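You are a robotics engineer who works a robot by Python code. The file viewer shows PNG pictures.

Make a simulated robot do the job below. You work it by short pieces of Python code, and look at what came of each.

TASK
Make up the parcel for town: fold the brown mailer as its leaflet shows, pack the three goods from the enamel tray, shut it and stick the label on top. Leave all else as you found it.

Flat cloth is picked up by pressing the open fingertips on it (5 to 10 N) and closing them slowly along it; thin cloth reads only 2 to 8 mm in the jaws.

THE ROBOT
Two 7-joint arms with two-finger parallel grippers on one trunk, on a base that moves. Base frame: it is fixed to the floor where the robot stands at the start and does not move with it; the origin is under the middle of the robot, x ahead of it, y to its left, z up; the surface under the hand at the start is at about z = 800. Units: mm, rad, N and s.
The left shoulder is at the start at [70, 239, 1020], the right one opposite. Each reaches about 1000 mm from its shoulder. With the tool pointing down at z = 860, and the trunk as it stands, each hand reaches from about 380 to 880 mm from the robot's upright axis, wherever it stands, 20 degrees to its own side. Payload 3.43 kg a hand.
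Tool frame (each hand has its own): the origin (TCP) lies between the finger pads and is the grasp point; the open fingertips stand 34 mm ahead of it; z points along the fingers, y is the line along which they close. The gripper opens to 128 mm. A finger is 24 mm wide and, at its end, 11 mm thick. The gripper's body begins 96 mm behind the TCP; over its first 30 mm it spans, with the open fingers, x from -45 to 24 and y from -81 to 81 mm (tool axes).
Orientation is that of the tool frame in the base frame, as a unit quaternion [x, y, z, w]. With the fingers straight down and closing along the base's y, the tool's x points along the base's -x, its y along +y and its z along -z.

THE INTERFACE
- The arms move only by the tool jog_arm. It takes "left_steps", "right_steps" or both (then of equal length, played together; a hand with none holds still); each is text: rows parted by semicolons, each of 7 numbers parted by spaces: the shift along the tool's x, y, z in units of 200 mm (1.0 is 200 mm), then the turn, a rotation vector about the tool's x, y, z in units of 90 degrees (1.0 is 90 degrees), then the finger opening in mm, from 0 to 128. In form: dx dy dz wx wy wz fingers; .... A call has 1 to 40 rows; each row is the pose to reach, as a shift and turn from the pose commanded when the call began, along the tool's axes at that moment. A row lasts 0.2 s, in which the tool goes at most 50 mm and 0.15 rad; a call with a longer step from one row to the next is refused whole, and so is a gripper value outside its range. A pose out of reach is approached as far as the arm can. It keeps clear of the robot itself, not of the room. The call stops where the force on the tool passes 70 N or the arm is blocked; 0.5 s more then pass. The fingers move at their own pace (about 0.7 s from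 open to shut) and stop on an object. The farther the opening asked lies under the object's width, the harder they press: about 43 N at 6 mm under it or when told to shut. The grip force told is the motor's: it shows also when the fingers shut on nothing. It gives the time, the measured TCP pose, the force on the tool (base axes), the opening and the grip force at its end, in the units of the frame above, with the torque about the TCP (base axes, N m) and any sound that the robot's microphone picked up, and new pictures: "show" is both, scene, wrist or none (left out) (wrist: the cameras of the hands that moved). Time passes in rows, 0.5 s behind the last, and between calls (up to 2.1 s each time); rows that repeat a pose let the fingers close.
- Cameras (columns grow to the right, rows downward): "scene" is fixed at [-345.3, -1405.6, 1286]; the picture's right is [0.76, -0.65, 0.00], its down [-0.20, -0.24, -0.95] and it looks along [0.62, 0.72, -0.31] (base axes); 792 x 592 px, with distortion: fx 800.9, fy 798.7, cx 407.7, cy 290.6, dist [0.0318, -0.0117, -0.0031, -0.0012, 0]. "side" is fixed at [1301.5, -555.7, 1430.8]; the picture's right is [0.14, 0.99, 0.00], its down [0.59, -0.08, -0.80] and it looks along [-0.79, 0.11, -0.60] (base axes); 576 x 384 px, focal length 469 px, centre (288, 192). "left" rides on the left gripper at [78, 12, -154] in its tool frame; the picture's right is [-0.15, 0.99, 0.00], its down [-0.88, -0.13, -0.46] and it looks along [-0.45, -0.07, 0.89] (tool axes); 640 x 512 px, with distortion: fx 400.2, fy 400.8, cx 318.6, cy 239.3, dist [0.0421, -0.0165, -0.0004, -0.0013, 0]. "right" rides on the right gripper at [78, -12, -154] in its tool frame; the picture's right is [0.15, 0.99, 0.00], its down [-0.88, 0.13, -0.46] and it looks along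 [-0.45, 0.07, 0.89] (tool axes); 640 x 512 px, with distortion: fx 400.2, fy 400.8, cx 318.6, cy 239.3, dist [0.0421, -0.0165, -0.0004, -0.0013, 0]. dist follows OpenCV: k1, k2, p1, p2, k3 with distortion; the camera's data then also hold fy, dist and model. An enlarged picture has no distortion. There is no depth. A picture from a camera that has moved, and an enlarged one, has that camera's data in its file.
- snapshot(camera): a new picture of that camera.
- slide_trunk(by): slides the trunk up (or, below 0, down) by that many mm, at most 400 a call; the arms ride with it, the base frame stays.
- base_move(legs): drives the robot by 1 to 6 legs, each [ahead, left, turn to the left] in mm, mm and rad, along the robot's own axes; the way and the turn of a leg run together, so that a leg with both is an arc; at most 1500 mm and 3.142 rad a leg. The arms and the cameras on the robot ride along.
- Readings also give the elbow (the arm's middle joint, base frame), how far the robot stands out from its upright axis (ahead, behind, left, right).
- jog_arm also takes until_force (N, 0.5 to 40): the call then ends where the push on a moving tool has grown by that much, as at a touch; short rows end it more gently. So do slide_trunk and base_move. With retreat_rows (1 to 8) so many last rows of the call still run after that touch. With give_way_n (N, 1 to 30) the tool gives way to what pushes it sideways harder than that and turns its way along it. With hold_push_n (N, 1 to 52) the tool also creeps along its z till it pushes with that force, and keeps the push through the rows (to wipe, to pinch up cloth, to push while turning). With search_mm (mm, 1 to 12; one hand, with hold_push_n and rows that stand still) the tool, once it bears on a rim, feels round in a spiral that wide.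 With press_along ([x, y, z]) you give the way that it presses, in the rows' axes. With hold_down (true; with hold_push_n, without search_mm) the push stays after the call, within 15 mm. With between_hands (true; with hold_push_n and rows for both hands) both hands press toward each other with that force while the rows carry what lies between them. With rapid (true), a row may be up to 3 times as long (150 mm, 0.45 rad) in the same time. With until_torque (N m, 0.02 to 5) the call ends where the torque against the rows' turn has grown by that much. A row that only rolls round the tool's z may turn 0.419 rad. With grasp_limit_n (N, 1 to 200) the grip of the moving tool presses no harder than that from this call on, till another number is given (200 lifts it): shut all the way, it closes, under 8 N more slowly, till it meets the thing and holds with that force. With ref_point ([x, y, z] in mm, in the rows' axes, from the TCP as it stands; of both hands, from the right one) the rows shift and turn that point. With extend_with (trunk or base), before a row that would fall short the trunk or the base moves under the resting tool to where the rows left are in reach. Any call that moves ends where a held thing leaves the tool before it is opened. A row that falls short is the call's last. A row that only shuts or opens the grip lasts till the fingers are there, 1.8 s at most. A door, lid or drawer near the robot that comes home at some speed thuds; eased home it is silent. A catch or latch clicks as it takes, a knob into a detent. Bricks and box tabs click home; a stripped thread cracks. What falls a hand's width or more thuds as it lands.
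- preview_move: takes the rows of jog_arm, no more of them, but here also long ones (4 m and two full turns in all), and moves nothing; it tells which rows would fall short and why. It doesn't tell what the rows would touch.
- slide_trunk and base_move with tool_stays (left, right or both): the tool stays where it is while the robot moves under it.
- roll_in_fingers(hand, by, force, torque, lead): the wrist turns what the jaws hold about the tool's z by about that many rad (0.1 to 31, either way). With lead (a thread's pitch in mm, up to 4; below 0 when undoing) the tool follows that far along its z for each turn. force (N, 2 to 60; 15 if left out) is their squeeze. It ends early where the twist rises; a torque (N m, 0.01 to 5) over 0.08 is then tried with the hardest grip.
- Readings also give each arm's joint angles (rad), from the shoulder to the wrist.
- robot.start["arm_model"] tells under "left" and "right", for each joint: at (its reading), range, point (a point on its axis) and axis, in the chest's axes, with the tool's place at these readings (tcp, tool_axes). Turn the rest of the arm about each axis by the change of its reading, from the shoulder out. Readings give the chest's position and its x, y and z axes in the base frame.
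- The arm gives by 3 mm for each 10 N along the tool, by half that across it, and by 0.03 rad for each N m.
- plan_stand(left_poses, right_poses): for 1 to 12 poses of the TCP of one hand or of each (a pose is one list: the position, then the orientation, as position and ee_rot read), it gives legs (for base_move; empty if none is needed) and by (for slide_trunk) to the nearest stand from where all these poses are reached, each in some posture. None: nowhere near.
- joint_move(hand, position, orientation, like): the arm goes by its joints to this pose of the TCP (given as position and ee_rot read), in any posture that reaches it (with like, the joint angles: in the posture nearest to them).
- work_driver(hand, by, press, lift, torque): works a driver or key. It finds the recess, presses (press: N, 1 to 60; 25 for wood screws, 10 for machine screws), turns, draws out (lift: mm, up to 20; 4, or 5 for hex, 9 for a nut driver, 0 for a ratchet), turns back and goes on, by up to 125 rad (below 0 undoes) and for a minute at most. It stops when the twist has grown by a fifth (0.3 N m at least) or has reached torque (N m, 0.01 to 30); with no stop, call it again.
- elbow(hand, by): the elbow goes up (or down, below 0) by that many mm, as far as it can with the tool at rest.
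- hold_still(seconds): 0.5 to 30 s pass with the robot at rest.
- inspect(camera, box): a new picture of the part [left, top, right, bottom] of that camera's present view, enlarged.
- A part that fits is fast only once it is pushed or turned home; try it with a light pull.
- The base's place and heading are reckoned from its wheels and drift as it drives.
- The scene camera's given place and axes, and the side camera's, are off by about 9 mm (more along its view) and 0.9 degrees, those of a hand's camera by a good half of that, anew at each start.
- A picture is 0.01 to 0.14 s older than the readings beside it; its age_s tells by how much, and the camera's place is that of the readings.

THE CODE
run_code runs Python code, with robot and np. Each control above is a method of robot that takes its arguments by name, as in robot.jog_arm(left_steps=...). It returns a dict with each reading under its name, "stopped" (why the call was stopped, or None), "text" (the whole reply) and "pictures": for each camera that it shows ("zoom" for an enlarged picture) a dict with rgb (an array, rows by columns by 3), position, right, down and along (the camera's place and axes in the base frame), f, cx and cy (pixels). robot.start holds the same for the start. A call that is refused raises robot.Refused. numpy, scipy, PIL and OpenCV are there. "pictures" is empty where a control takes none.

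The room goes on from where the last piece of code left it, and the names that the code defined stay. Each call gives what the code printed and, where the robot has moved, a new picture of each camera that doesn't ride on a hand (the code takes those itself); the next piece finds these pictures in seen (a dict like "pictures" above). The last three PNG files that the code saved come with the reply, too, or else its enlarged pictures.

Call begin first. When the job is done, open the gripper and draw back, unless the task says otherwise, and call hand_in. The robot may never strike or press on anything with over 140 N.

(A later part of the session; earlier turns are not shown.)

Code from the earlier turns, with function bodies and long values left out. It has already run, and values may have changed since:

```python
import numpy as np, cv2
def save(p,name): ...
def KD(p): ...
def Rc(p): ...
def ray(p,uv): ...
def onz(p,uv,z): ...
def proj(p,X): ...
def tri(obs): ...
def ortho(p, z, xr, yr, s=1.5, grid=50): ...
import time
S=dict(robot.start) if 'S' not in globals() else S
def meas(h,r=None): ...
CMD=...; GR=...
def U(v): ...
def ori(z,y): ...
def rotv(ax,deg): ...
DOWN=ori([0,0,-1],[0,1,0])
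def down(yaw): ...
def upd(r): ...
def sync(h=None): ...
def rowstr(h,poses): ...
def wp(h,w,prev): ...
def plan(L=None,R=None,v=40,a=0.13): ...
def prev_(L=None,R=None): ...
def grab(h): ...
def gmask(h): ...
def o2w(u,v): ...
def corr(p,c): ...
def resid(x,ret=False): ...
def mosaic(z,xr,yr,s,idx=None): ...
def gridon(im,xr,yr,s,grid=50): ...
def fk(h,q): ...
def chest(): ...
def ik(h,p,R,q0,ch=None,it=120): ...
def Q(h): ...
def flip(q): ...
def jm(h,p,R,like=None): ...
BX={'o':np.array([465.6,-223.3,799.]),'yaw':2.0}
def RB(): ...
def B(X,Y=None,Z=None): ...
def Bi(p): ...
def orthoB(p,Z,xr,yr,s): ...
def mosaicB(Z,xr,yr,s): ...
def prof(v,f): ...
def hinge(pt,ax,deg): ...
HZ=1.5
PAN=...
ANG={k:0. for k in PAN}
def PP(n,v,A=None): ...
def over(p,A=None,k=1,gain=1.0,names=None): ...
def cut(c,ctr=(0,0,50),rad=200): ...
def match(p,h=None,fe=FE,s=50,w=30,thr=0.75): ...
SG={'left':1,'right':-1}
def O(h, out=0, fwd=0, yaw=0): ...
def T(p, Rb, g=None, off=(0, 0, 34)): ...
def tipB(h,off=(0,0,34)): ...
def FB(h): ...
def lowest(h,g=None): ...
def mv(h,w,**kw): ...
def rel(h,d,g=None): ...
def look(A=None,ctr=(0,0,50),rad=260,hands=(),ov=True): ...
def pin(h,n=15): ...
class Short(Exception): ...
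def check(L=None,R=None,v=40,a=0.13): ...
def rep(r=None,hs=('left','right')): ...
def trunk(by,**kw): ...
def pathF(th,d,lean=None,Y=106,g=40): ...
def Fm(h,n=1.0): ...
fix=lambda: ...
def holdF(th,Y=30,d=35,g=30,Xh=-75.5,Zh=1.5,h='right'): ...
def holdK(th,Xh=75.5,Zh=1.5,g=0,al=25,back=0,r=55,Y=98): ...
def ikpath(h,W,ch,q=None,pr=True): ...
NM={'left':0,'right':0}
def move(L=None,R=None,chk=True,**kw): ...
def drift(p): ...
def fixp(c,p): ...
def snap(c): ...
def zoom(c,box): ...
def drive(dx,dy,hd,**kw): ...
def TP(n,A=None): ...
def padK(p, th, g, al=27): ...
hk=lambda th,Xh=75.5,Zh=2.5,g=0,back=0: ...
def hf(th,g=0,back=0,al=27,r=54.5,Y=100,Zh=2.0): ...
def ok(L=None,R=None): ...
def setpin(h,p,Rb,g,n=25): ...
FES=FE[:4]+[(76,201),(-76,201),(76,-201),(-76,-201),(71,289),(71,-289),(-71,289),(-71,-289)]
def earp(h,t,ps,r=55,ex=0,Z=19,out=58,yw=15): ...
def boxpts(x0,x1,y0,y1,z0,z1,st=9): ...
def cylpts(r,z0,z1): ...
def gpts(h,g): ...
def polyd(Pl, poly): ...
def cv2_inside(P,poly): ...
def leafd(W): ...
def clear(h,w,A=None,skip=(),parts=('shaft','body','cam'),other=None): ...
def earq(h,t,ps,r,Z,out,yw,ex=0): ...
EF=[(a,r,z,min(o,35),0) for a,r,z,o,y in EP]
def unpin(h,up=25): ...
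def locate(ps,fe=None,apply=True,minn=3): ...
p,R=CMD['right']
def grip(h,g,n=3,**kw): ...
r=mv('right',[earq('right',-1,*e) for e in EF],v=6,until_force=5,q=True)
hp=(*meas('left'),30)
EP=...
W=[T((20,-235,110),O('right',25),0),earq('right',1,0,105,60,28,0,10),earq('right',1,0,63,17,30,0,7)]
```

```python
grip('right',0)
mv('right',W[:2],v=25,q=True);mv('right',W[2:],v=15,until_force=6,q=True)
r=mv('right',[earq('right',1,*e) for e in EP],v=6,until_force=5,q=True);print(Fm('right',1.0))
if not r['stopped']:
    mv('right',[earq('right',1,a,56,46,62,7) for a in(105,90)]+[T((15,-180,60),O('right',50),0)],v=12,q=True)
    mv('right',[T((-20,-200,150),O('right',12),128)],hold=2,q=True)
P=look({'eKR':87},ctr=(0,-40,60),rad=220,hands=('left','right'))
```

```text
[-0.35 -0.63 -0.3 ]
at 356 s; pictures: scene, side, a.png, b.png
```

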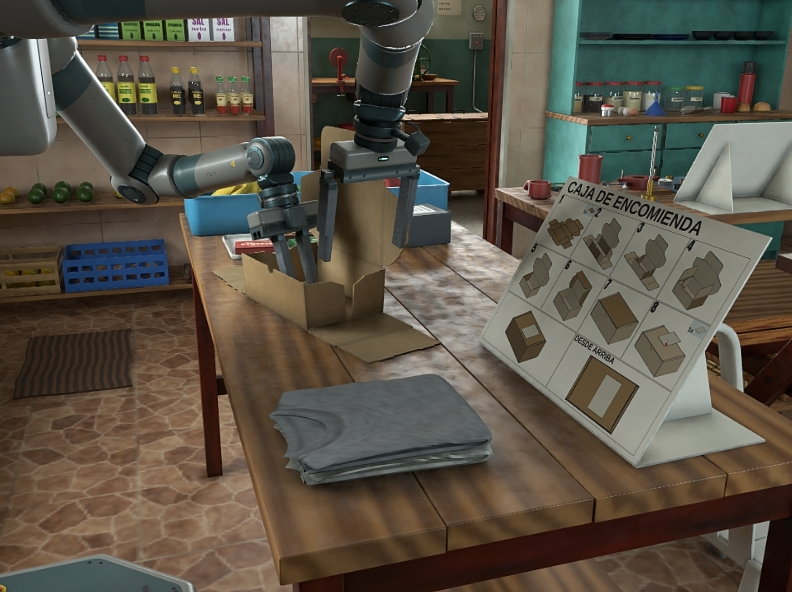

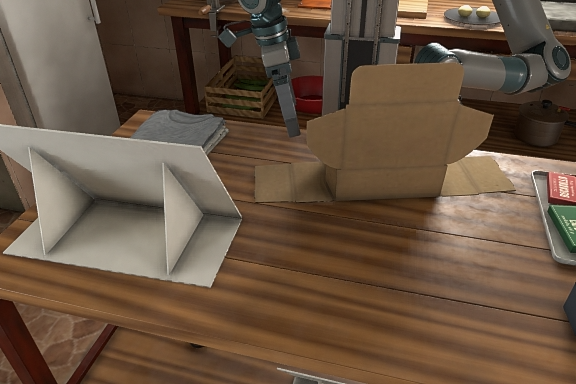

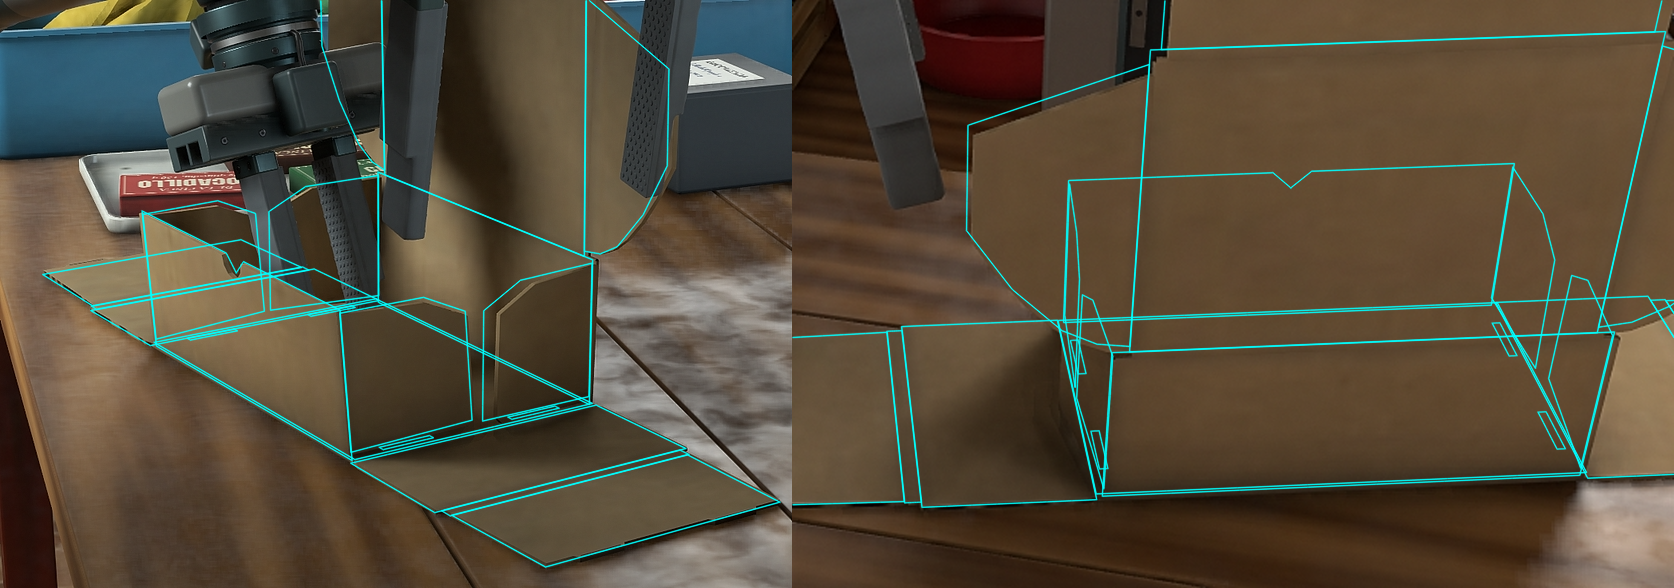

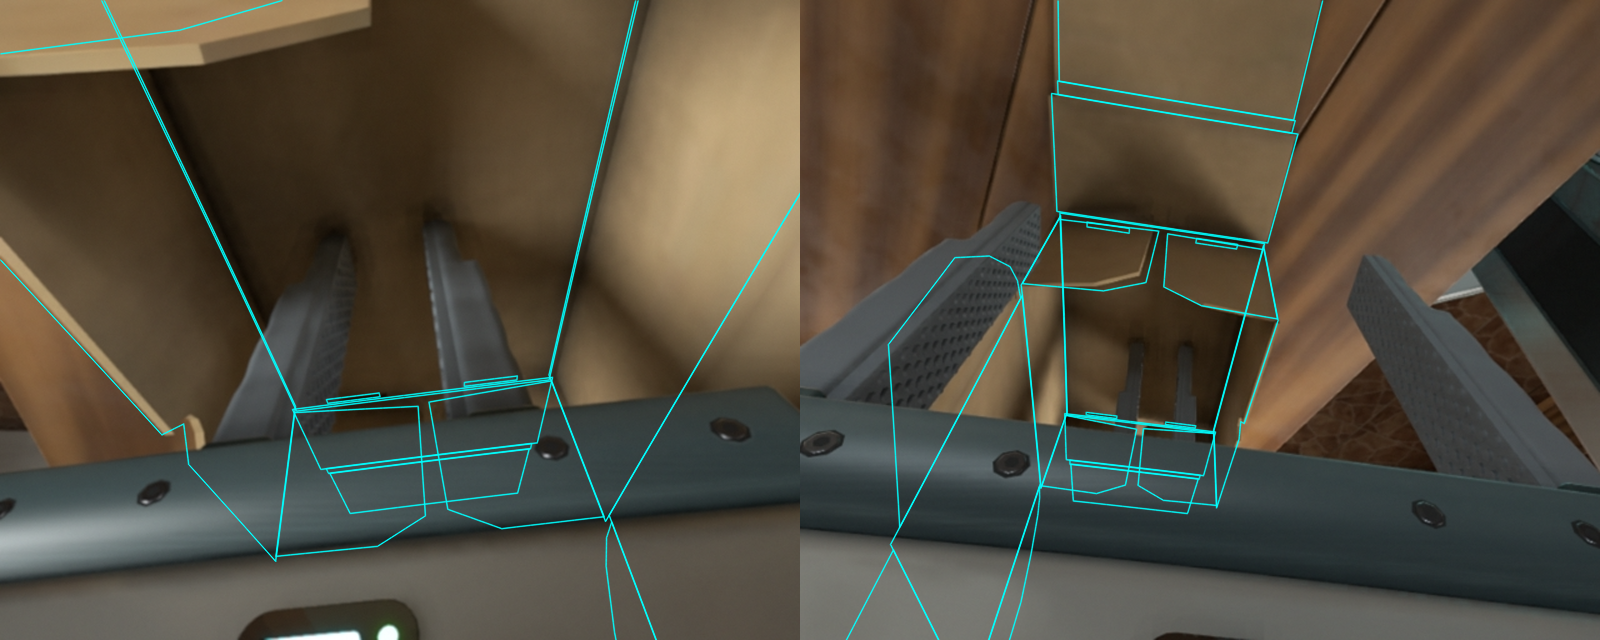

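```python
ANG['K']=87
grip('right',0)
print(clear('right',earq('right',1,131,56,46,64,4),{'eKR':131},other=hp))
mv('right',[T((22,-180,70),O('right',50),0),earq('right',1,78,56,48,58,4,5)],v=25,q=True)
r=mv('right',[earq('right',1,a,56,46,63,4) for a in(90,105,118,131)],v=6,until_force=5,q=True);print(Fm('right',1.0))
mv('right',[earq('right',1,a,56,46,62,4) for a in(110,90)]+[T((20,-180,60),O('right',50),0)],v=12,q=True)
mv('right',[T((-20,-200,150),O('right',12),128)],hold=2,q=True)
unpin('left');mv('left',[T((-15,30,120),O('left',20,-3),30),T((-20,170,160),O('left',8),128)],hold=2,q=True)
ANG['eKR']=87
for _ in range(1): locate([('right',snap('right')),('left',snap('left')),(None,cut('scene',(0,-100,0),300)),(None,cut('side',(0,0,0),340))],FES)
P=look(ctr=(0,-40,60),rad=220,hands=('left','right'))
```

```text
shaft-eFR 10, shaft-eKR 26, body-fR 27
[ 0.92 -0.23  0.5 ]
locate 12 [ 1.76 -0.13  0.06] res 1.05
at 373 s; pictures: scene, side, a.png, b.png
```

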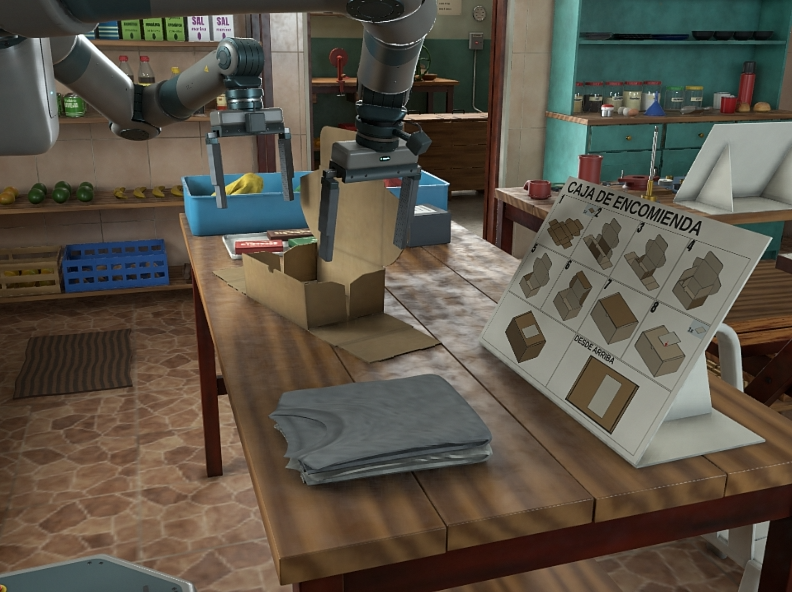

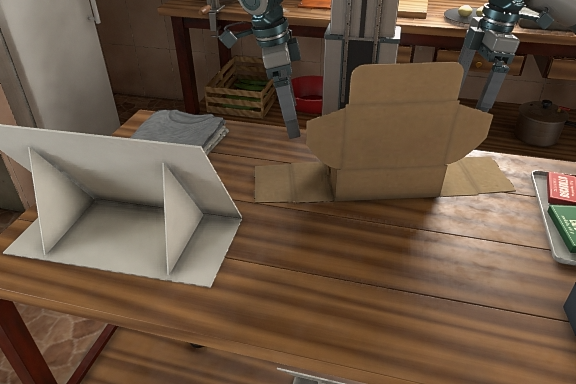

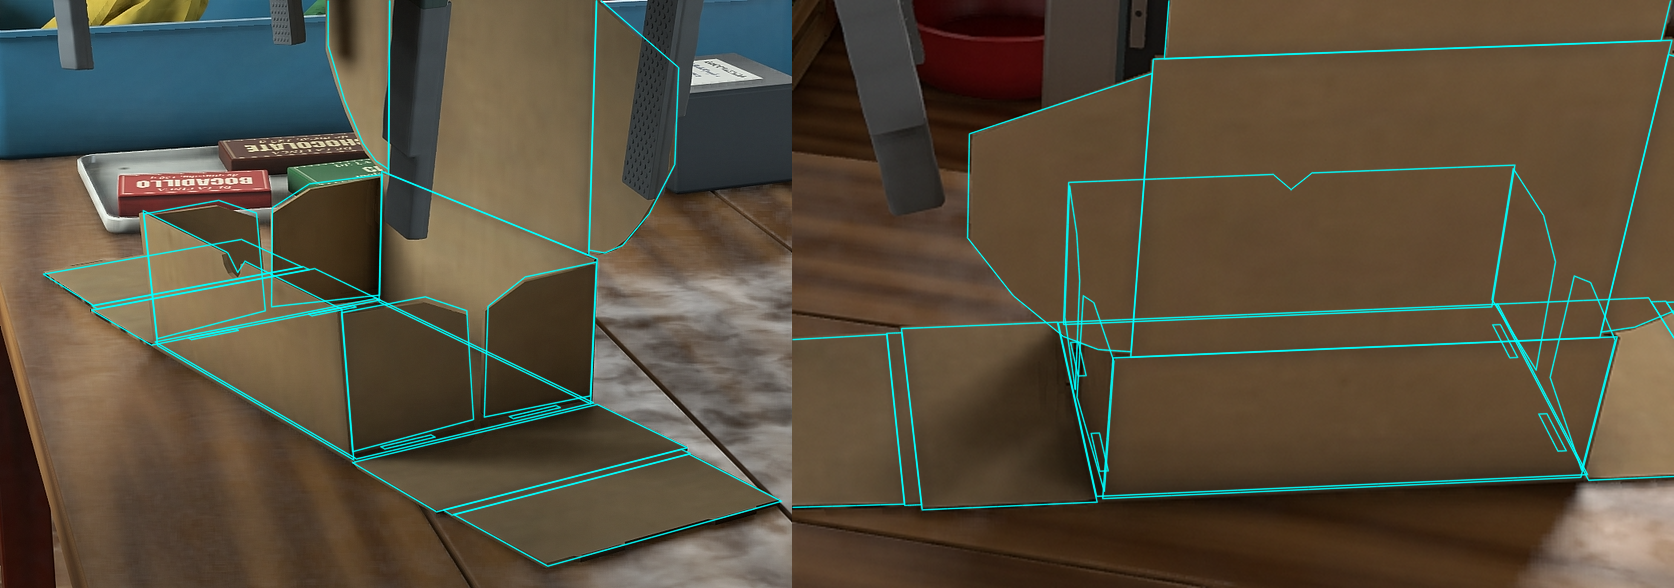

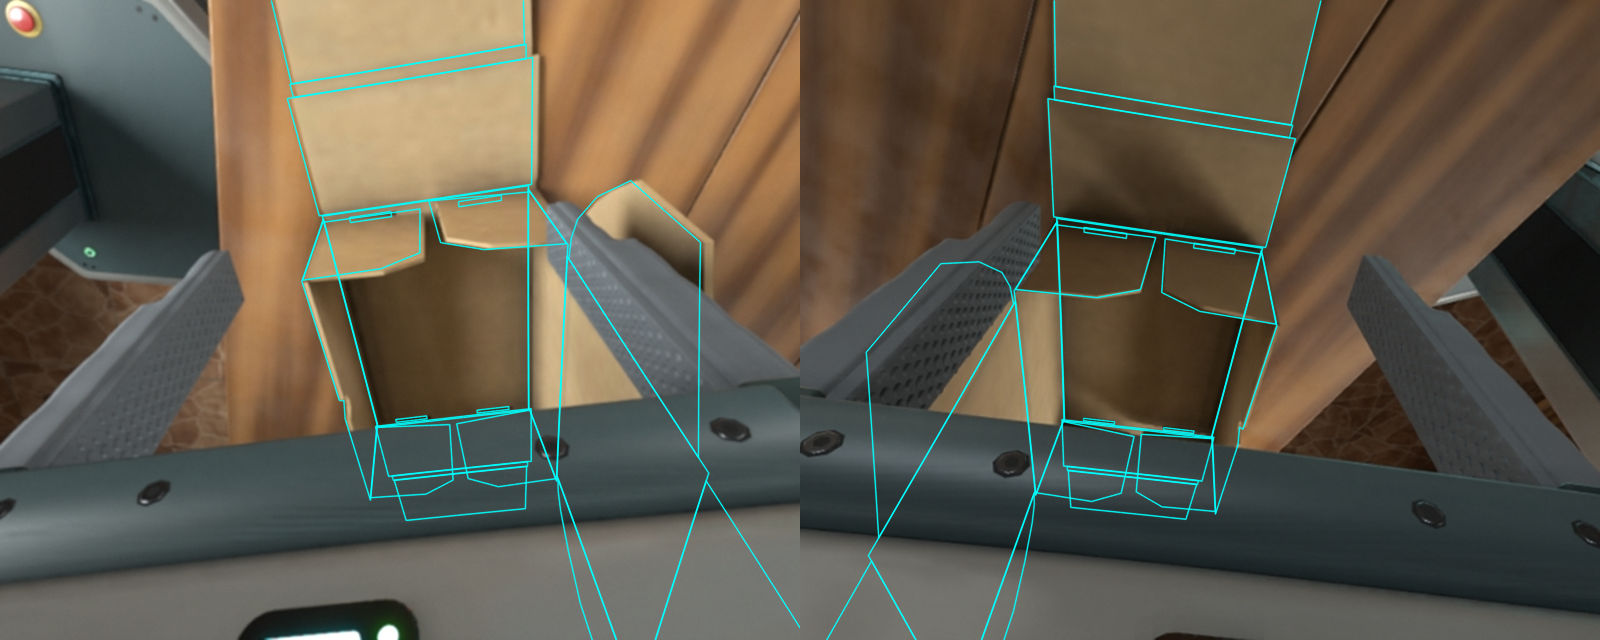

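```python
NN={'left':'L','right':'R'}
def Os(h,ga,fwd=0): return rotv([0,1,0],fwd)@rotv([1,0,0],-SG[h]*ga)@DOWN
def sA(h,o,b): n=NN[h];return {'o'+n:o,'s'+n:b/2,'i'+n:b/2}
def spt(h,o,b,r,X=0): return PP('i'+NN[h],(X,SG[h]*(209+r),0),sA(h,o,b))
def opad(h,p,ga,g): return T(p,Os(h,ga),g,(0,SG[h]*g/2,34))
def st1(h,o,b,d,ga,X=0,g=44):
    if o+b<90-ga: p=spt(h,o,b,80,X)+d*Os(h,ga)[:,2]
    else: p=spt(h,o,b,80-d,X)
    return opad(h,p,ga,g)
S1=[(6,4,16,45),(12,9,20,45),(20,15,23,45),(30,17,25,43),(42,18,25,38),(55,19,25,33),(68,20,25,28),(80,21,25,24),(89,22,25,22),(89.5,35,25,20),(89.5,50,25,20),(89.5,65,25,20),(89.5,78,25,20)]
hp=T((-12,-35,8),O('right',22,-3),30)
pre=[opad('left',(-10,312,60),45,44),opad('left',(-10,308,10),45,44),opad('left',(-10,276,10),45,44)]
for w in pre: print(clear('left',w,{'roll':4,'dz':8},parts=('tip','shaft','body','cam')))
for e in S1[::2]: print(e,clear('left',st1('left',*e,X=-5),sA('left',*e[:2]),other=hp))
print(ok(pre+[st1('left',*e,X=-5) for e in S1]))
def holdF2(th,roll=0,Y=0,d=40,g=0,h='right',dz=0):
    t=np.radians(th);Rb=O(h,0,th-90);r=83.5-d;p=np.array([-75.5-r*np.cos(t),Y,1.5+r*np.sin(t)])
    piv=np.array([0,-118*np.sign(roll),0]);Rr=rotv([1,0,0],roll)
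    return T(piv+Rr@(p-piv)+[0,0,dz],Rr@Rb,g)
print(ok(R=[holdF2(87,d=-30,g=36),holdF2(87),holdF2(87,4)]),clear('right',holdF2(87,4)))
```

```text
tip-iL 37, shaft-tray 44, tip-tray 45
tip-table 2, shaft-tray 6, tip-iL 11
tip-table 2, tip-iL 4, shaft-iL 17
(6, 4, 16, 45) shaft-iL 22, shaft-table 27, shaft-tray 28
(20, 15, 23, 45) shaft-iL 15, shaft-table 77, shaft-tray 78
(42, 18, 25, 38) shaft-iL 15, shaft-fL 75, shaft-sL 93
(68, 20, 25, 28) shaft-iL 20, shaft-fL 74, body-tuck 74
(89, 22, 25, 22) shaft-iL 28, body-tuck 45, body-lid 64
(89.5, 50, 25, 20) shaft-iL 37, body-tuck 43, body-lid 49
(89.5, 78, 25, 20) shaft-iL 37, body-lid 42, body-fL 42
left hand would fall short: row 5, 6, 7, 8, 9, 10, 11, 12, 13, 14, 15, 16, 17, 18, 19, 20, 21, 22, 23, 24, 25, 26, 27, 28, 29 (row 5: joint 6, 7 at its end (1 is at the shoulder); short by 4.0 mm and 0.052 rad; another posture of 
ok shaft-F 6, shaft-base 89, shaft-table 91
at 373 s; pictures: scene, side
```

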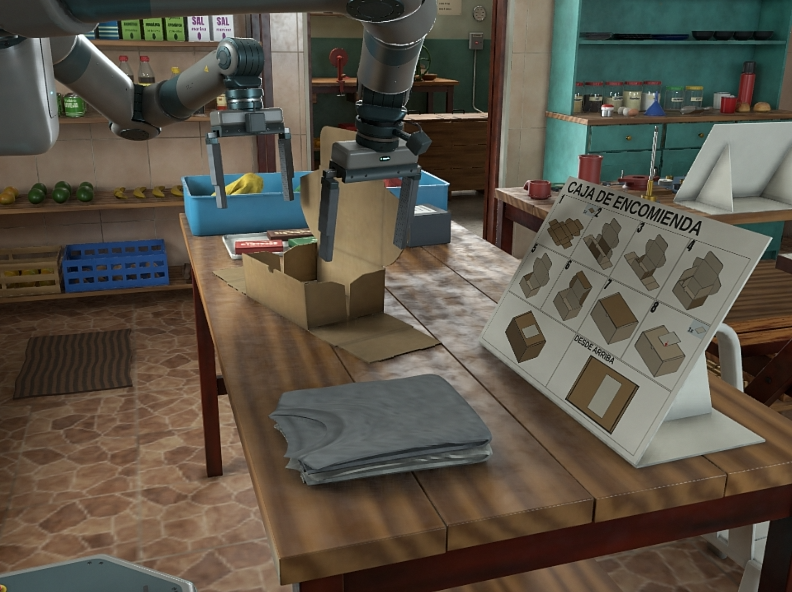

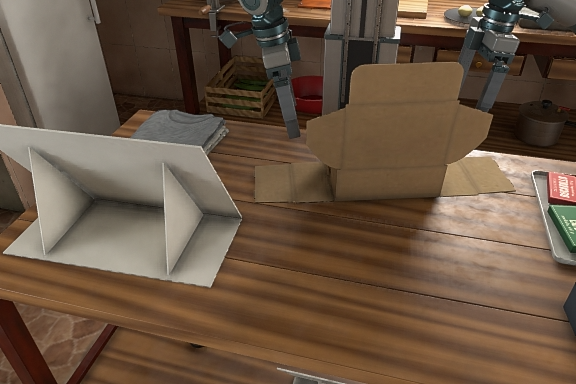

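```python
print(Q('left'),Q('right'),S['left_elbow'],S['chest position'])
def st2(h,b,r,zo,X=0,yo=120.3,gq=None):
    s=SG[h];pi=spt(h,90,b,r,X);po=np.array([X,s*yo,zo]);d=pi-po
    ga=np.degrees(np.arctan2(d[2],-s*d[1]));g=np.linalg.norm(d)
    return po,ga,g
for e in((45,50,68),(90,48,62),(135,50,50),(160,55,34.7)): print(st2('left',*e))
pre=[opad('left',(-25,308,110),45,44),opad('left',(-25,304,18),45,44),opad('left',(-25,273,18),45,44)]
path=pre+[st1('left',*e,X=-15) for e in S1[2:]]+[opad('left',*st2('left',*e)) for e in((45,50,68),(90,48,62),(135,50,50),(160,55,34.7))]
for cz in(1317,1400):
  ch=(np.array([*S['chest position'][:2],cz]),chest()[1])
  for q0 in([0.8,0.8,-1.4,2,1,-1,1.2],[0.8,0.8,-1.4,2,-2,1,-1.9],[0.8,0.8,-1.4,2,0,0.5,2],[0.8,0.8,-1.4,2,2,1,0],[0.8,0.8,-1.4,2,-1,-1,2.5]):
    q=ik('left',path[0][0],path[0][1],q0,ch)[0];print(cz,q);ikpath('left',path[::2],ch,q)
```

```text
[ 0.65  0.89 -0.68  2.28 -1.9   1.83  2.91] [ 1.68  0.55 -2.02  1.87  1.68 -0.99 -0.59] [348.7, 285.2, 1107.4] [-83.3, -155.2, 1320.7]
(array([  0. , 120.3,  68. ]), np.float64(56.672247643696245), np.float64(72.17720189082604))
(array([  0. , 120.3,  62. ]), np.float64(27.923367084731698), np.float64(63.33007612086513))
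(array([  0. , 120.3,  50. ]), np.float64(4.052763959655775), np.float64(46.22262032118687))
(array([  0. , 120.3,  34.7]), np.float64(0.03603989557388984), np.float64(30.399114852039997))
1317 [ 0.62  1.56 -1.21  1.97  2.25 -0.69  0.1 ]
left [(0.0, 0.54, 1.97), (0.0, 0.65, 1.87), (0.0, 0.48, 2.03), (0.0, 0.32, 2.19), (0.0, 0.27, 2.24), (0.0, 0.3, 2.21), (0.0, 0.34, 2.17), (0.0, 0.55, 1.96), (0.0, 0.47, 2.04)] [ 1.1   0.79 -1.53  2.04  1.15 -1.39  1.53] [ 428.68  217.12 1171.11]
1317 [ 0.47  1.56 -1.05  1.97 -0.89  0.69 -3.  ]
left [(10.8, 0.0, 1.97), (0.0, 0.15, 1.87), (0.0, 0.45, 2.03), (0.0, 0.32, 2.19), (0.0, 0.27, 2.24), (0.0, 0.3, 2.21), (0.0, 0.34, 2.17), (0.0, 0.37, 1.96), (0.0, 0.47, 2.04)] [ 1.08  0.79 -1.5   2.04 -2.    1.41 -1.62] [ 425.75  217.77 1164.63]
1317 [ 1.08  1.56 -1.68  1.97 -0.88  0.68  3.  ]
left [(68.8, 0.0, 1.97), (0.0, 0.12, 1.87), (472.0, 0.0, 2.26), (360.3, 0.0, 2.19), (418.6, 0.0, 2.37), (500.5, 0.0, 2.46), (407.1, 0.0, 2.34), (213.5, 0.0, 2.0), (358.2, 0.0, 2.18)] [ 0.26 -0.16  0.    2.18 -2.86  2.01  3.  ] [168.94 -61.2  915.92]
1317 [ 0.75  1.56 -1.34  1.97  2.26 -0.68  0.1 ]
left [(0.0, 0.54, 1.97), (0.0, 0.65, 1.87), (0.0, 0.48, 2.03), (0.0, 0.32, 2.19), (0.0, 0.27, 2.24), (0.0, 0.3, 2.21), (0.0, 0.34, 2.17), (0.0, 0.55, 1.96), (0.0, 0.47, 2.04)] [ 1.11  0.79 -1.54  2.04  1.15 -1.39  1.53] [ 429.1   217.   1172.02]
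1317 [ 0.52  1.56 -1.11  1.97 -0.89  0.69  3.  ]
left [(70.6, 0.0, 1.97), (0.0, 0.1, 1.87), (535.6, 0.0, 2.32), (360.3, 0.0, 2.19), (425.5, 0.0, 2.38), (500.5, 0.0, 2.46), (407.1, 0.0, 2.34), (213.5, 0.0, 2.0), (358.2, 0.0, 2.18)] [ 0.26 -0.16  0.    2.18 -2.86  2.01  3.  ] [168.94 -61.2  915.92]
1400 [ 0.22  1.41 -0.89  1.83  2.2  -0.67  0.01]
left [(0.0, 0.68, 1.83), (0.0, 0.84, 1.68), (0.0, 0.63, 1.88), (0.0, 0.44, 2.08), (0.0, 0.37, 2.14), (0.0, 0.4, 2.11), (0.0, 0.45, 2.06), (0.0, 0.73, 1.78), (0.0, 0.61, 1.9)] [ 0.88  0.74 -1.43  1.9   0.99 -1.35  1.43] [ 397.8   211.1  1187.73]
1400 [-0.27  0.92  0.12  1.83 -1.48  1.28 -2.86]
left [(0.0, 0.14, 1.83), (0.0, 0.03, 1.68), (0.0, 0.31, 1.88), (0.0, 0.44, 2.08), (0.0, 0.37, 2.14), (0.0, 0.4, 2.11), (0.0, 0.45, 2.06), (0.0, 0.21, 1.78), (0.0, 0.61, 1.9)] [ 0.87  0.74 -1.41  1.9  -2.15  1.36 -1.72] [ 395.85  211.3  1184.82]
1400 [ 1.26  1.43 -2.08  1.83 -0.64  0.53  2.92]
left [(0.0, 0.09, 1.83), (0.0, 0.44, 1.68), (0.0, 0.03, 1.88), (278.8, 0.0, 2.15), (0.0, 0.37, 2.14), (0.0, 0.4, 2.11), (0.0, 0.45, 2.06), (0.0, 0.73, 1.78), (0.0, 0.61, 1.9)] [ 0.94  0.75 -1.51  1.9   1.02 -1.31  1.46] [ 407.38  209.1  1202.15]
1400 [ 0.27  1.42 -0.95  1.83  2.21 -0.66 -0.  ]
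left [(0.0, 0.68, 1.83), (0.0, 0.84, 1.68), (0.0, 0.63, 1.88), (0.0, 0.44, 2.08), (0.0, 0.37, 2.14), (0.0, 0.4, 2.11), (0.0, 0.45, 2.06), (0.0, 0.73, 1.78), (0.0, 0.61, 1.9)] [ 0.88  0.74 -1.43  1.9   1.   -1.35  1.43] [ 398.14  211.05 1188.24]
1400 [ 1.26  1.43 -2.08  1.83 -0.64  0.53  2.92]
left [(0.0, 0.09, 1.83), (0.0, 0.44, 1.68), (0.0, 0.03, 1.88), (278.8, 0.0, 2.15), (0.0, 0.37, 2.14), (0.0, 0.4, 2.11), (0.0, 0.45, 2.06), (0.0, 0.73, 1.78), (0.0, 0.61, 1.9)] [ 0.94  0.75 -1.51  1.9   1.02 -1.31  1.46] [ 407.38  209.1  1202.15]
at 373 s; pictures: none, as the robot has not moved
```

```python
trunk(70)
mv('left',[T((-30,340,300),O('left',25),44)],q=True);print(Q('left'))
tg=opad('left',(-30,360,290),40,44)
q=ik('left',tg[0],tg[1],[0.6,1.5,-1.2,1.97,2.25,-0.69,0.1])[0];print(q)
def jpath(h,q):
    c,C=chest()
    for t in np.linspace(0,1,7):
        x,Rx,P_,A_=fk(h,Q(h)*(1-t)+q*t);print('  ',Bi(C@x+c),clear(h,(C@x+c,C@Rx,GR[h]),parts=('tip','body','cam')))
jpath('left',q)
```

```text
L tip [-20.5  170.64 230.25] cmd-m [0. 0. 0.] F [ 0.41 -0.17  0.3 ] gap 127.7 gf 0.0
R tip [ -19.   -199.02  217.44] cmd-m [0. 0. 0.] F [ 0.13 -0.39  0.1 ] gap 127.6 gf 0.1
[-82.0, -156.0, 1388.4] [-870.0, 70.0]
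[ 0.27  1.77 -0.56  2.19 -1.21  0.94  2.2 ]
[ 0.99  1.73 -1.31  2.05  2.21 -0.94  0.27]
   [-32.12 353.19 335.36] tip-fL 198, tip-tuck 240, tip-lid 247
   [  0.93 278.08 405.52] tip-tuck 181, tip-fL 196, tip-lid 215
   [ 77.28 283.03 463.7 ] tip-tuck 199, tip-fL 246, tip-lid 248
   [140.13 346.46 458.09] tip-tuck 249, tip-fL 272, tip-lid 288
   [139.84 406.92 393.53] tip-fL 257, tip-tuck 278, tip-tub 281
   [ 70.02 412.88 328.48] tip-fL 214, tip-tub 232, tip-tray 250
   [-30.02 364.98 330.23] tip-fL 208, tip-tuck 240, tip-lid 250
at 377 s; pictures: scene, side
```

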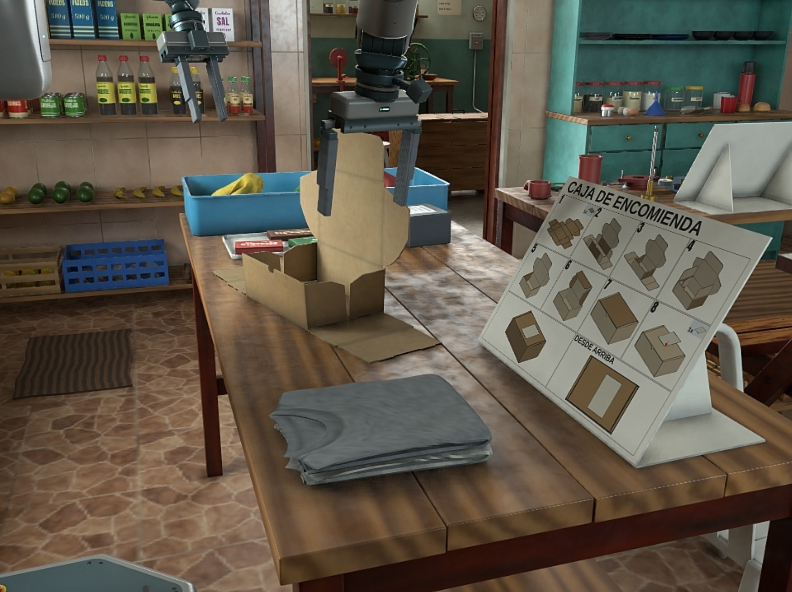

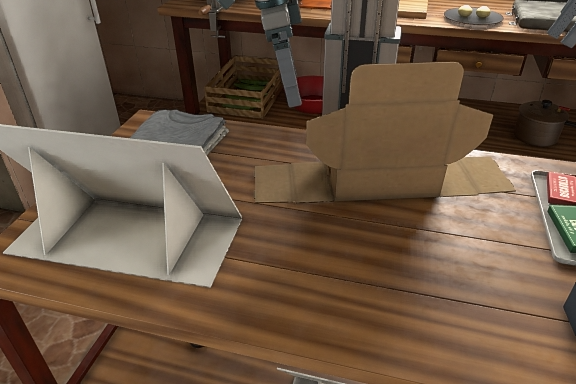

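```python
jm('left',tg[0],tg[1],q);NM['left']=0
print(ok(path))
mv('left',pre[:1],q=True)
grip('right',36)
mv('right',[holdF2(87,d=-40,g=36)],q=True);mv('right',[holdF2(87,g=36)],v=20,q=True);grip('right',0,4)
mv('right',[holdF2(87,3,dz=1),holdF2(87,6.5,dz=2)],v=5,hold=2)
A={'roll':6.5,'dz':15.4,'oR':6,'oL':-2}
P=look(A,ctr=(0,150,40),rad=220,hands=('left',))
```

```text
L tip [-31.12 342.52 304.12] cmd-m [ 1.15  0.57 -0.01] F [-0.02  0.2   0.3 ] gap 43.6 gf 0.0
[ 0.9   1.75 -1.23  2.06  2.23 -0.93  0.26]
ok
!! off right [ 4.36  1.8  -2.72]
R tip [-86.03  -2.16 127.55] cmd-m [0.08 0.   0.2 ] F [-0.6  -0.05 -0.7 ] gap 35.8 gf 0.0
R tip [-77.67  -4.82  58.06] cmd-m [-0.33 -0.99  1.94] F [-0.21  0.08  0.2 ] gap 2.5 gf 43.7
at 396 s; pictures: scene, side, a.png, b.png
```

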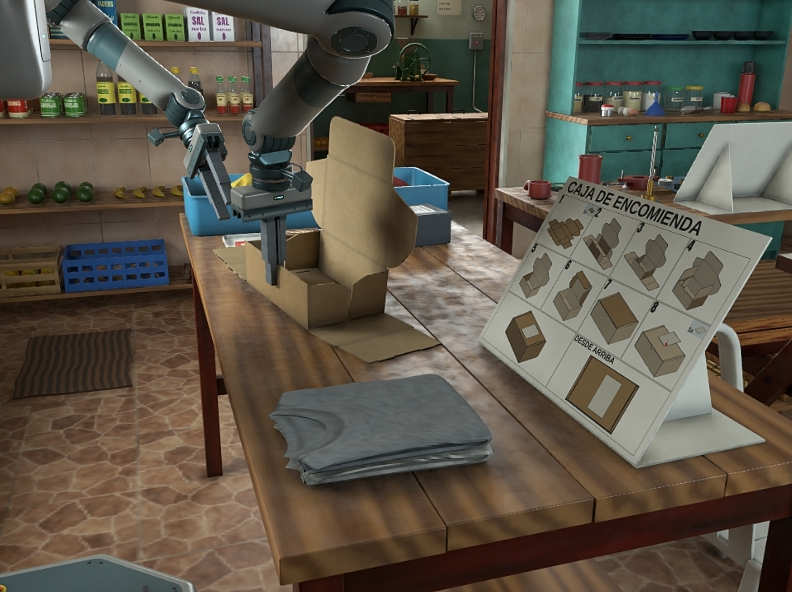

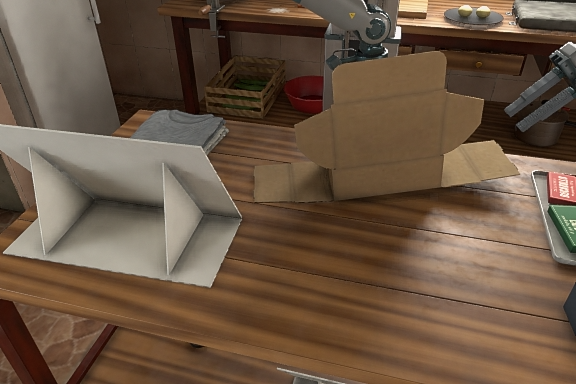

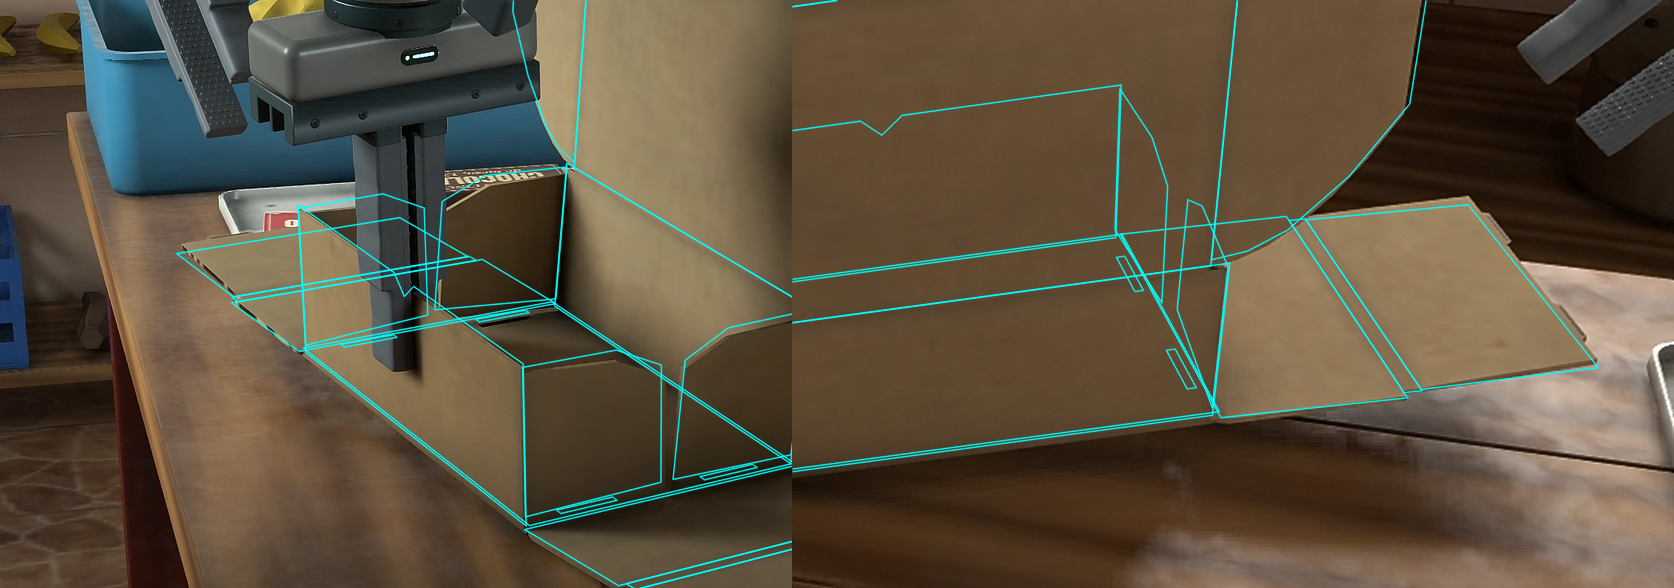

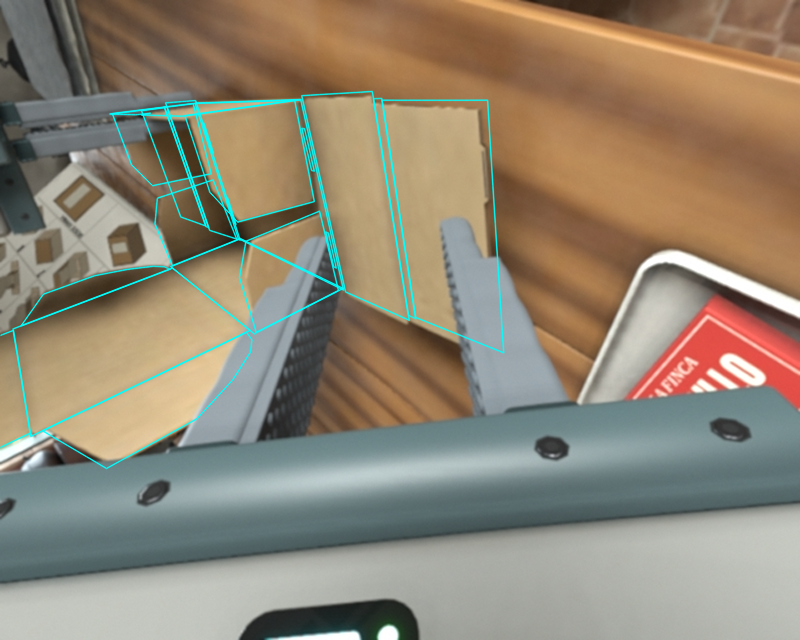

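```python
mv('left',[opad('left',(-20,302,27),45,44),opad('left',(-20,272,27),45,44)],v=12,q=True)
move(L=[st1('left',11,9,22,45,X=-18)],R=[holdF2(87,0,dz=0.3)],v=4,q=True);rep()
grip('right',30)
mv('right',[holdF2(87,d=-30,g=30)],v=25,q=True)
setpin('right',(-12,-35),O('right',22,-3),30)
P=look(sA('left',11,9),ctr=(0,150,40),rad=220,hands=('left',))
```

```text
L tip [-18.01 250.66  44.95] cmd-m [0.08 0.73 0.31] F [-0.62  0.25 -0.4 ] gap 43.7 gf 0.2
R tip [-75.4    0.59  44.15] cmd-m [-2.36 -0.24  1.09] F [0.35 0.63 2.6 ] gap 2.7 gf 42.6
R tip [-12.69 -33.14   8.42] cmd-m [ 0.07  0.22 -0.31] F [-0.32 -1.03  0.9 ] gap 29.5 gf 0.1
    ['stopped in row 5 (right hand): the force on the tool changed by as much as was asked; the commanded pose now l']
pin right [-37.34 -44.49   2.42] [-4.36 -8.27 22.8 ] None
at 407 s; pictures: scene, side, a.png, b.png
```

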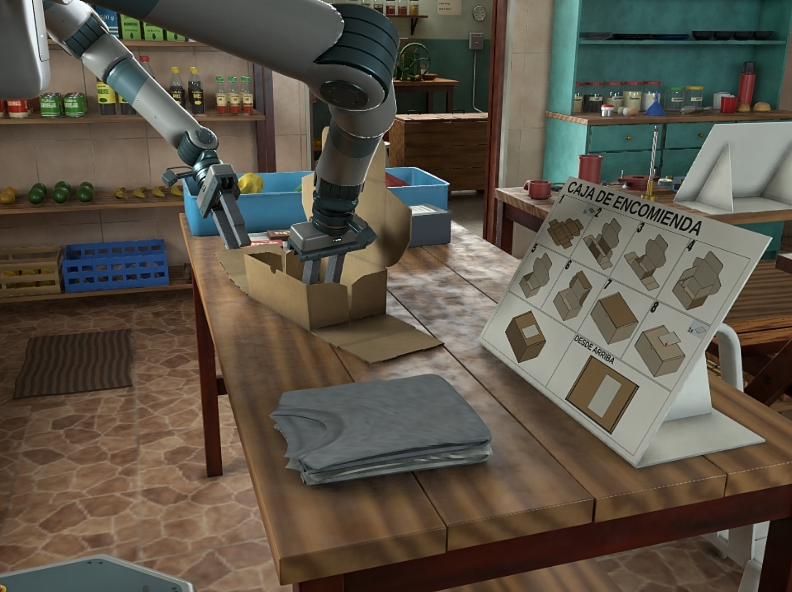

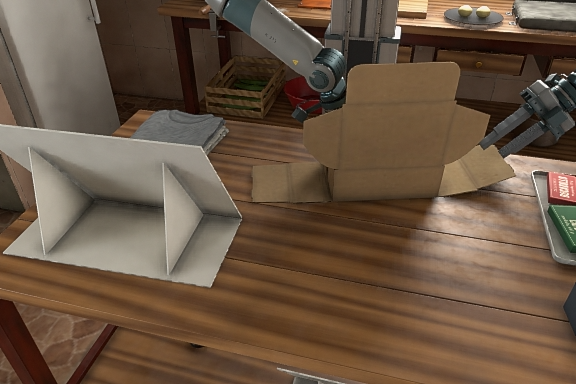

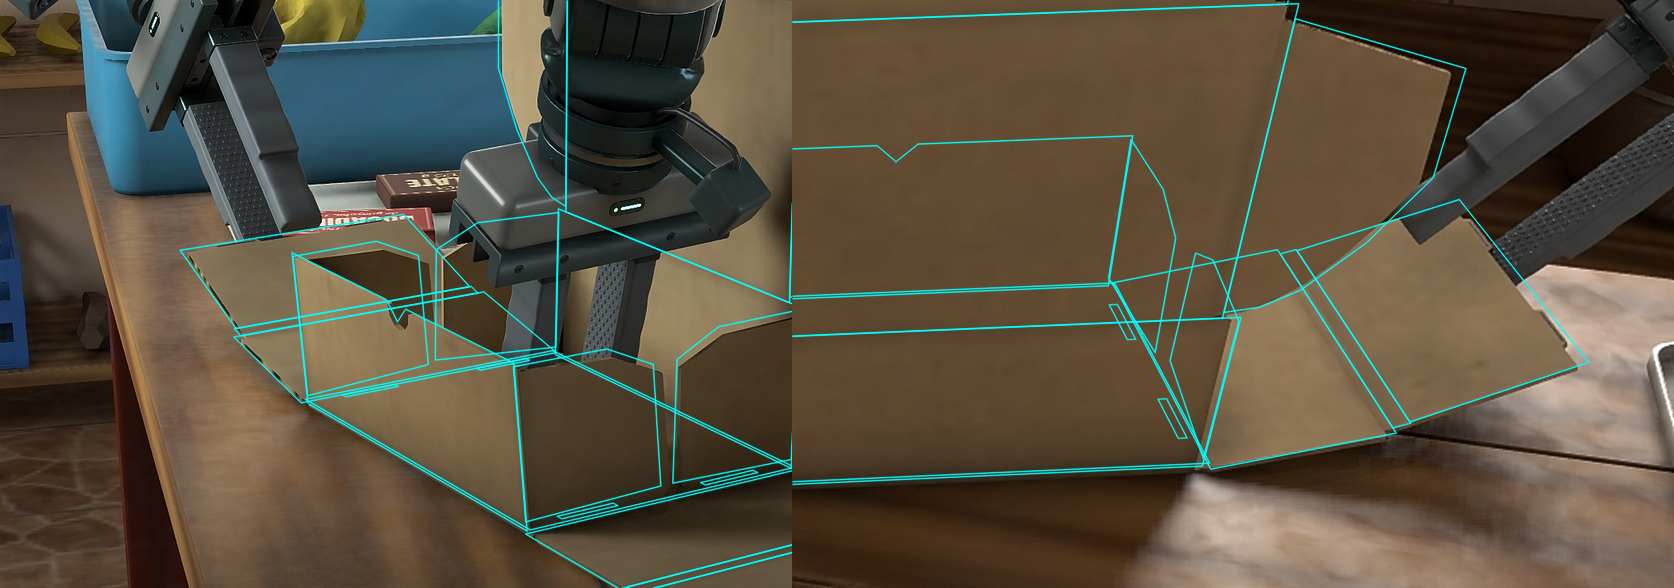

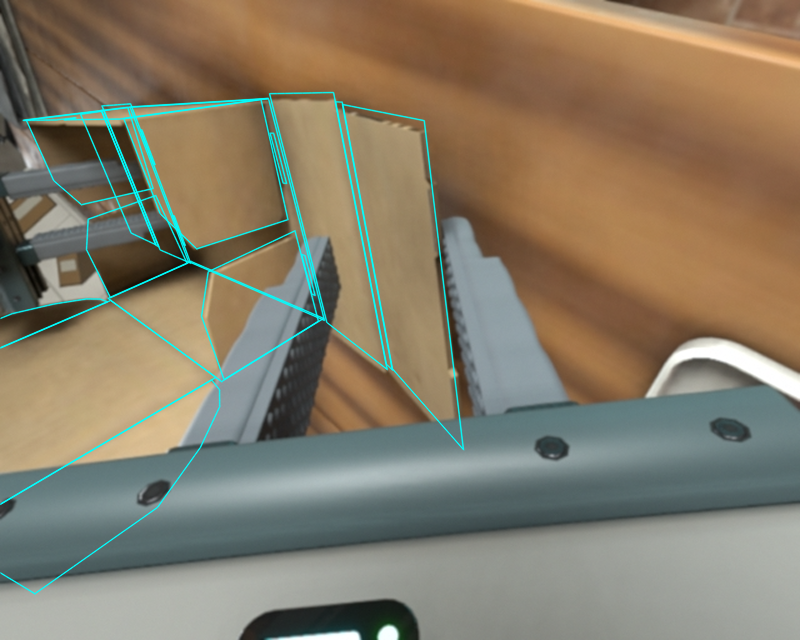

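```python
lib=r'''
from scipy.ndimage import map_coordinates
from scipy.optimize import least_squares
def robomask(p,cam):
    H,W=p['rgb'].shape[:2];m=np.zeros((H,W),np.uint8);c,C=chest();cp=np.array(p['position']);dB=np.linalg.norm(B(0,0,60)-cp)
    for h in('left','right'):
        pos,R=meas(h);G=gpts(h,S[h+'_finger_gap']);parts=[]
        for k in('tip','shaft'):
            g=G[k];parts+=[g[g[:,1]>0],g[g[:,1]<0]]
        b=G['body'];parts+=[b[b[:,2]>=-160],b[b[:,2]<=-160]]
        if cam!=h: parts.append(G['cam'])
        else: parts=parts[:4]
        parts=[g@R.T+pos for g in parts]
        if cam!=h:
            sp=np.random.RandomState(0).randn(80,3);sp/=np.linalg.norm(sp,axis=1)[:,None]
            parts.append(np.vstack([pos-241*R[:,2]+58*sp,np.array(S[h+'_elbow'])+75*sp]))
        for g in parts:
            if np.linalg.norm(g-cp,axis=1).min()>dB+120: continue
            uv=proj(p,g);uv=uv[uv[:,0]>-3000]
            if len(uv)>3: cv2.fillConvexPoly(m,cv2.convexHull(np.clip(uv,-3000,4000).astype(np.int32)),255)
    if cam=='left': cv2.fillPoly(m,[np.array([(0,368),(640,298),(640,512),(0,512)])],255)
    if cam=='right': cv2.fillPoly(m,[np.array([(0,310),(640,385),(640,512),(0,512)])],255)
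    return cv2.dilate(m,np.ones((9,9)))
def samples(A):
    out=[]
    for n,(par,pt,ax,poly) in PAN.items():
        if n=='base' or n[0]=='s': continue
        poly=np.array(poly,float)
        for a,b in zip(poly,np.roll(poly,-1,0)):
            L=np.linalg.norm(b-a)
            if L<12: continue
            ish=None
            for m,(pr,pt2,ax2,_) in PAN.items():
                if pr is None or not(m==n or pr==n): continue
                k=0 if ax2[0]==0 else 1
                if abs(a[k]-pt2[k])<1 and abs(b[k]-pt2[k])<1: ish=m
            if ish and (abs(A[ish])<50 or ish!=n): continue
            for t in np.linspace(0,1,int(L/7)+3)[1:-1]: out.append((n,np.r_[a+t*(b-a),HZ],np.r_[(b-a)/L,0]))
    return out
def efit(P,names,A=None,pose=True,rng=(9,5,3),pr=True,apply=True,sig=6):
    A={**ANG,**(A or {})};o0=BX['o'].copy();y0=BX['yaw'];x=np.zeros(3+len(names))
    def AA(x):
        a=dict(A)
        for n,d in zip(names,x[3:]):
            if n[0]=='b' and len(n)==2: a['s'+n[1]]+=d/2;a['i'+n[1]]+=d/2
            else: a[n]+=d
        return a
    def world(x,sm,tang=0):
        a=AA(x);Ts={n:TP(n,a) for n in PAN};Pb=np.array([Ts[n][:3,:3]@(p+tang*t)+Ts[n][:3,3] for n,p,t in sm])
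        return o0+(Pb@rotv([0,0,1],x[2]).T+[x[0],x[1],0])@rotv([0,0,1],y0).T
    sm=samples(A);masks={c:robomask(p,c) for c,p in P.items()};ims={c:cv2.GaussianBlur(np.log(p['rgb'].astype(np.float32)+8),(0,0),1.2) for c,p in P.items()}
    for rg in rng:
        obs=[];a=AA(x);W=world(x,sm);W2=world(x,sm,1.0);Rb=rotv([0,0,1],y0+x[2]);ob=o0+rotv([0,0,1],y0)@[x[0],x[1],0]
        for c,p in P.items():
            cp=np.array(p['position']);vis=np.ones(len(sm),bool);cb=(cp-ob)@Rb;Wb=(W-ob)@Rb
            for n in PAN:
                Ti=np.linalg.inv(TP(n,a));cl=Ti[:3,:3]@cb+Ti[:3,3]-[0,0,HZ];Wl=Wb@Ti[:3,:3].T+Ti[:3,3]-[0,0,HZ]
                t=cl[2]/(cl[2]-Wl[:,2]+1e-9);X=cl+t[:,None]*(Wl-cl);X[:,2]=0
                vis&=~((t>0)&(t<1)&(np.abs(Wl[:,2])>1.0)&(np.linalg.norm(X-Wl,axis=1)>5)&(polyd(X,PAN[n][3])<2.5))
            uv=proj(p,W);t2=proj(p,W2)-uv;tl=np.linalg.norm(t2,axis=1)+1e-9;nr=np.c_[-t2[:,1],t2[:,0]]/tl[:,None];H,Wd=masks[c].shape
            sc=p['f']/np.linalg.norm(W-cp,axis=1)
            vis&=(uv[:,0]>12)&(uv[:,1]>12)&(uv[:,0]<Wd-12)&(uv[:,1]<H-12)&(tl>0.25*sc)
            idx=[i for i in np.where(vis)[0] if not masks[c][int(uv[i,1]),int(uv[i,0])]]
            for i in idx:
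                d=np.linspace(-rg-1,rg+1,41);q=uv[i]+d[:,None]*sc[i]*nr[i]
                v=np.stack([map_coordinates(ims[c][...,k],[q[:,1],q[:,0]],order=1,mode='nearest') for k in range(3)],1)
                g=np.linalg.norm(np.gradient(v,d,axis=0),axis=1)*np.exp(-0.5*(d/rg)**2)
                if g.max()<0.035: continue
                j=g.argmax();w=np.where(np.abs(d-d[j])<3.5,np.maximum(g-0.4*g.max(),0),0);dd=(w*d).sum()/w.sum()
                obs.append((c,i,uv[i]+dd*sc[i]*nr[i],nr[i]/sc[i]))
        by={c:[o for o in obs if o[0]==c] for c in P};by={c:(np.array([o[1] for o in v]),np.array([o[2] for o in v]),np.array([o[3] for o in v])) for c,v in by.items() if v}
        def f(x):
            W=world(x,sm)
            return np.r_[np.concatenate([((proj(P[c],W[i])-u)*n_).sum(1) for c,(i,u,n_) in by.items()]),x[:3]/(np.array([4,4,1.5]) if pose else 0.01),x[3:]/sig]
        so=least_squares(f,x,loss='soft_l1',f_scale=1.0,diff_step=None,x_scale=1.0,max_nfev=12);x=so.x
    a=AA(x)
    if pr: print('efit',{c:len(v[0]) for c,v in by.items()},'pose',x[:3],{n:round(a[n] if n in a else a['s'+n[1]]*2,1) for n in names},'res %.2f'%np.median(np.abs(so.fun)))
    if apply: BX['o']=o0+rotv([0,0,1],y0)@[x[0],x[1],0];BX['yaw']=y0+x[2];ANG.update(a)
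    return a
def pics(cs=('scene','side','left','right'),ctr=(0,0,110),rad=330):
    return {c:(cut(c,ctr,rad) if c in('scene','side') else snap(c)) for c in cs}
def show(P,A=None,ov=True):
    f=(lambda p,k:over(p,A,k)) if ov else (lambda p,k:cv2.resize(p['rgb'],None,fx=k,fy=k,interpolation=cv2.INTER_CUBIC))
    if 'scene' in P: save(np.hstack([f(P['scene'],1)[:588],f(P['side'],588/384)[:588]]),'a.png')
    hs=[h for h in('left','right') if h in P]
    if hs: save(np.hstack([f(P[h],1.25) for h in hs]),'b.png')
'''
open('lib10.py','w').write(lib);exec(lib)
t0=time.time();P=pics()
efit(P,['F','K','lid','eFL','eKL','eFR','eKR','oL','bL','oR','fL','fR'],sA('left',11,9));print(time.time()-t0)
show(P)
```

```text
efit {'scene': 327, 'side': 270, 'left': 254, 'right': 109} pose [ 0.89 -5.26 -0.36] {'F': np.float64(88.1), 'K': np.float64(86.1), 'lid': np.float64(3.0), 'eFL': np.float64(90.2), 'eKL': np.float64(82.9), 'eFR': np.float64(85.9), 'eKR': np.float64(88.3), 'oL': np.float64(11.1), 'bL': np.float64(7.8), 'oR': np.float64(0.7), 'fL': np.float64(0.1), 'fR': np.float64(1.4)} res 0.76
8.009912014007568
at 407 s; pictures: a.png, b.png
```

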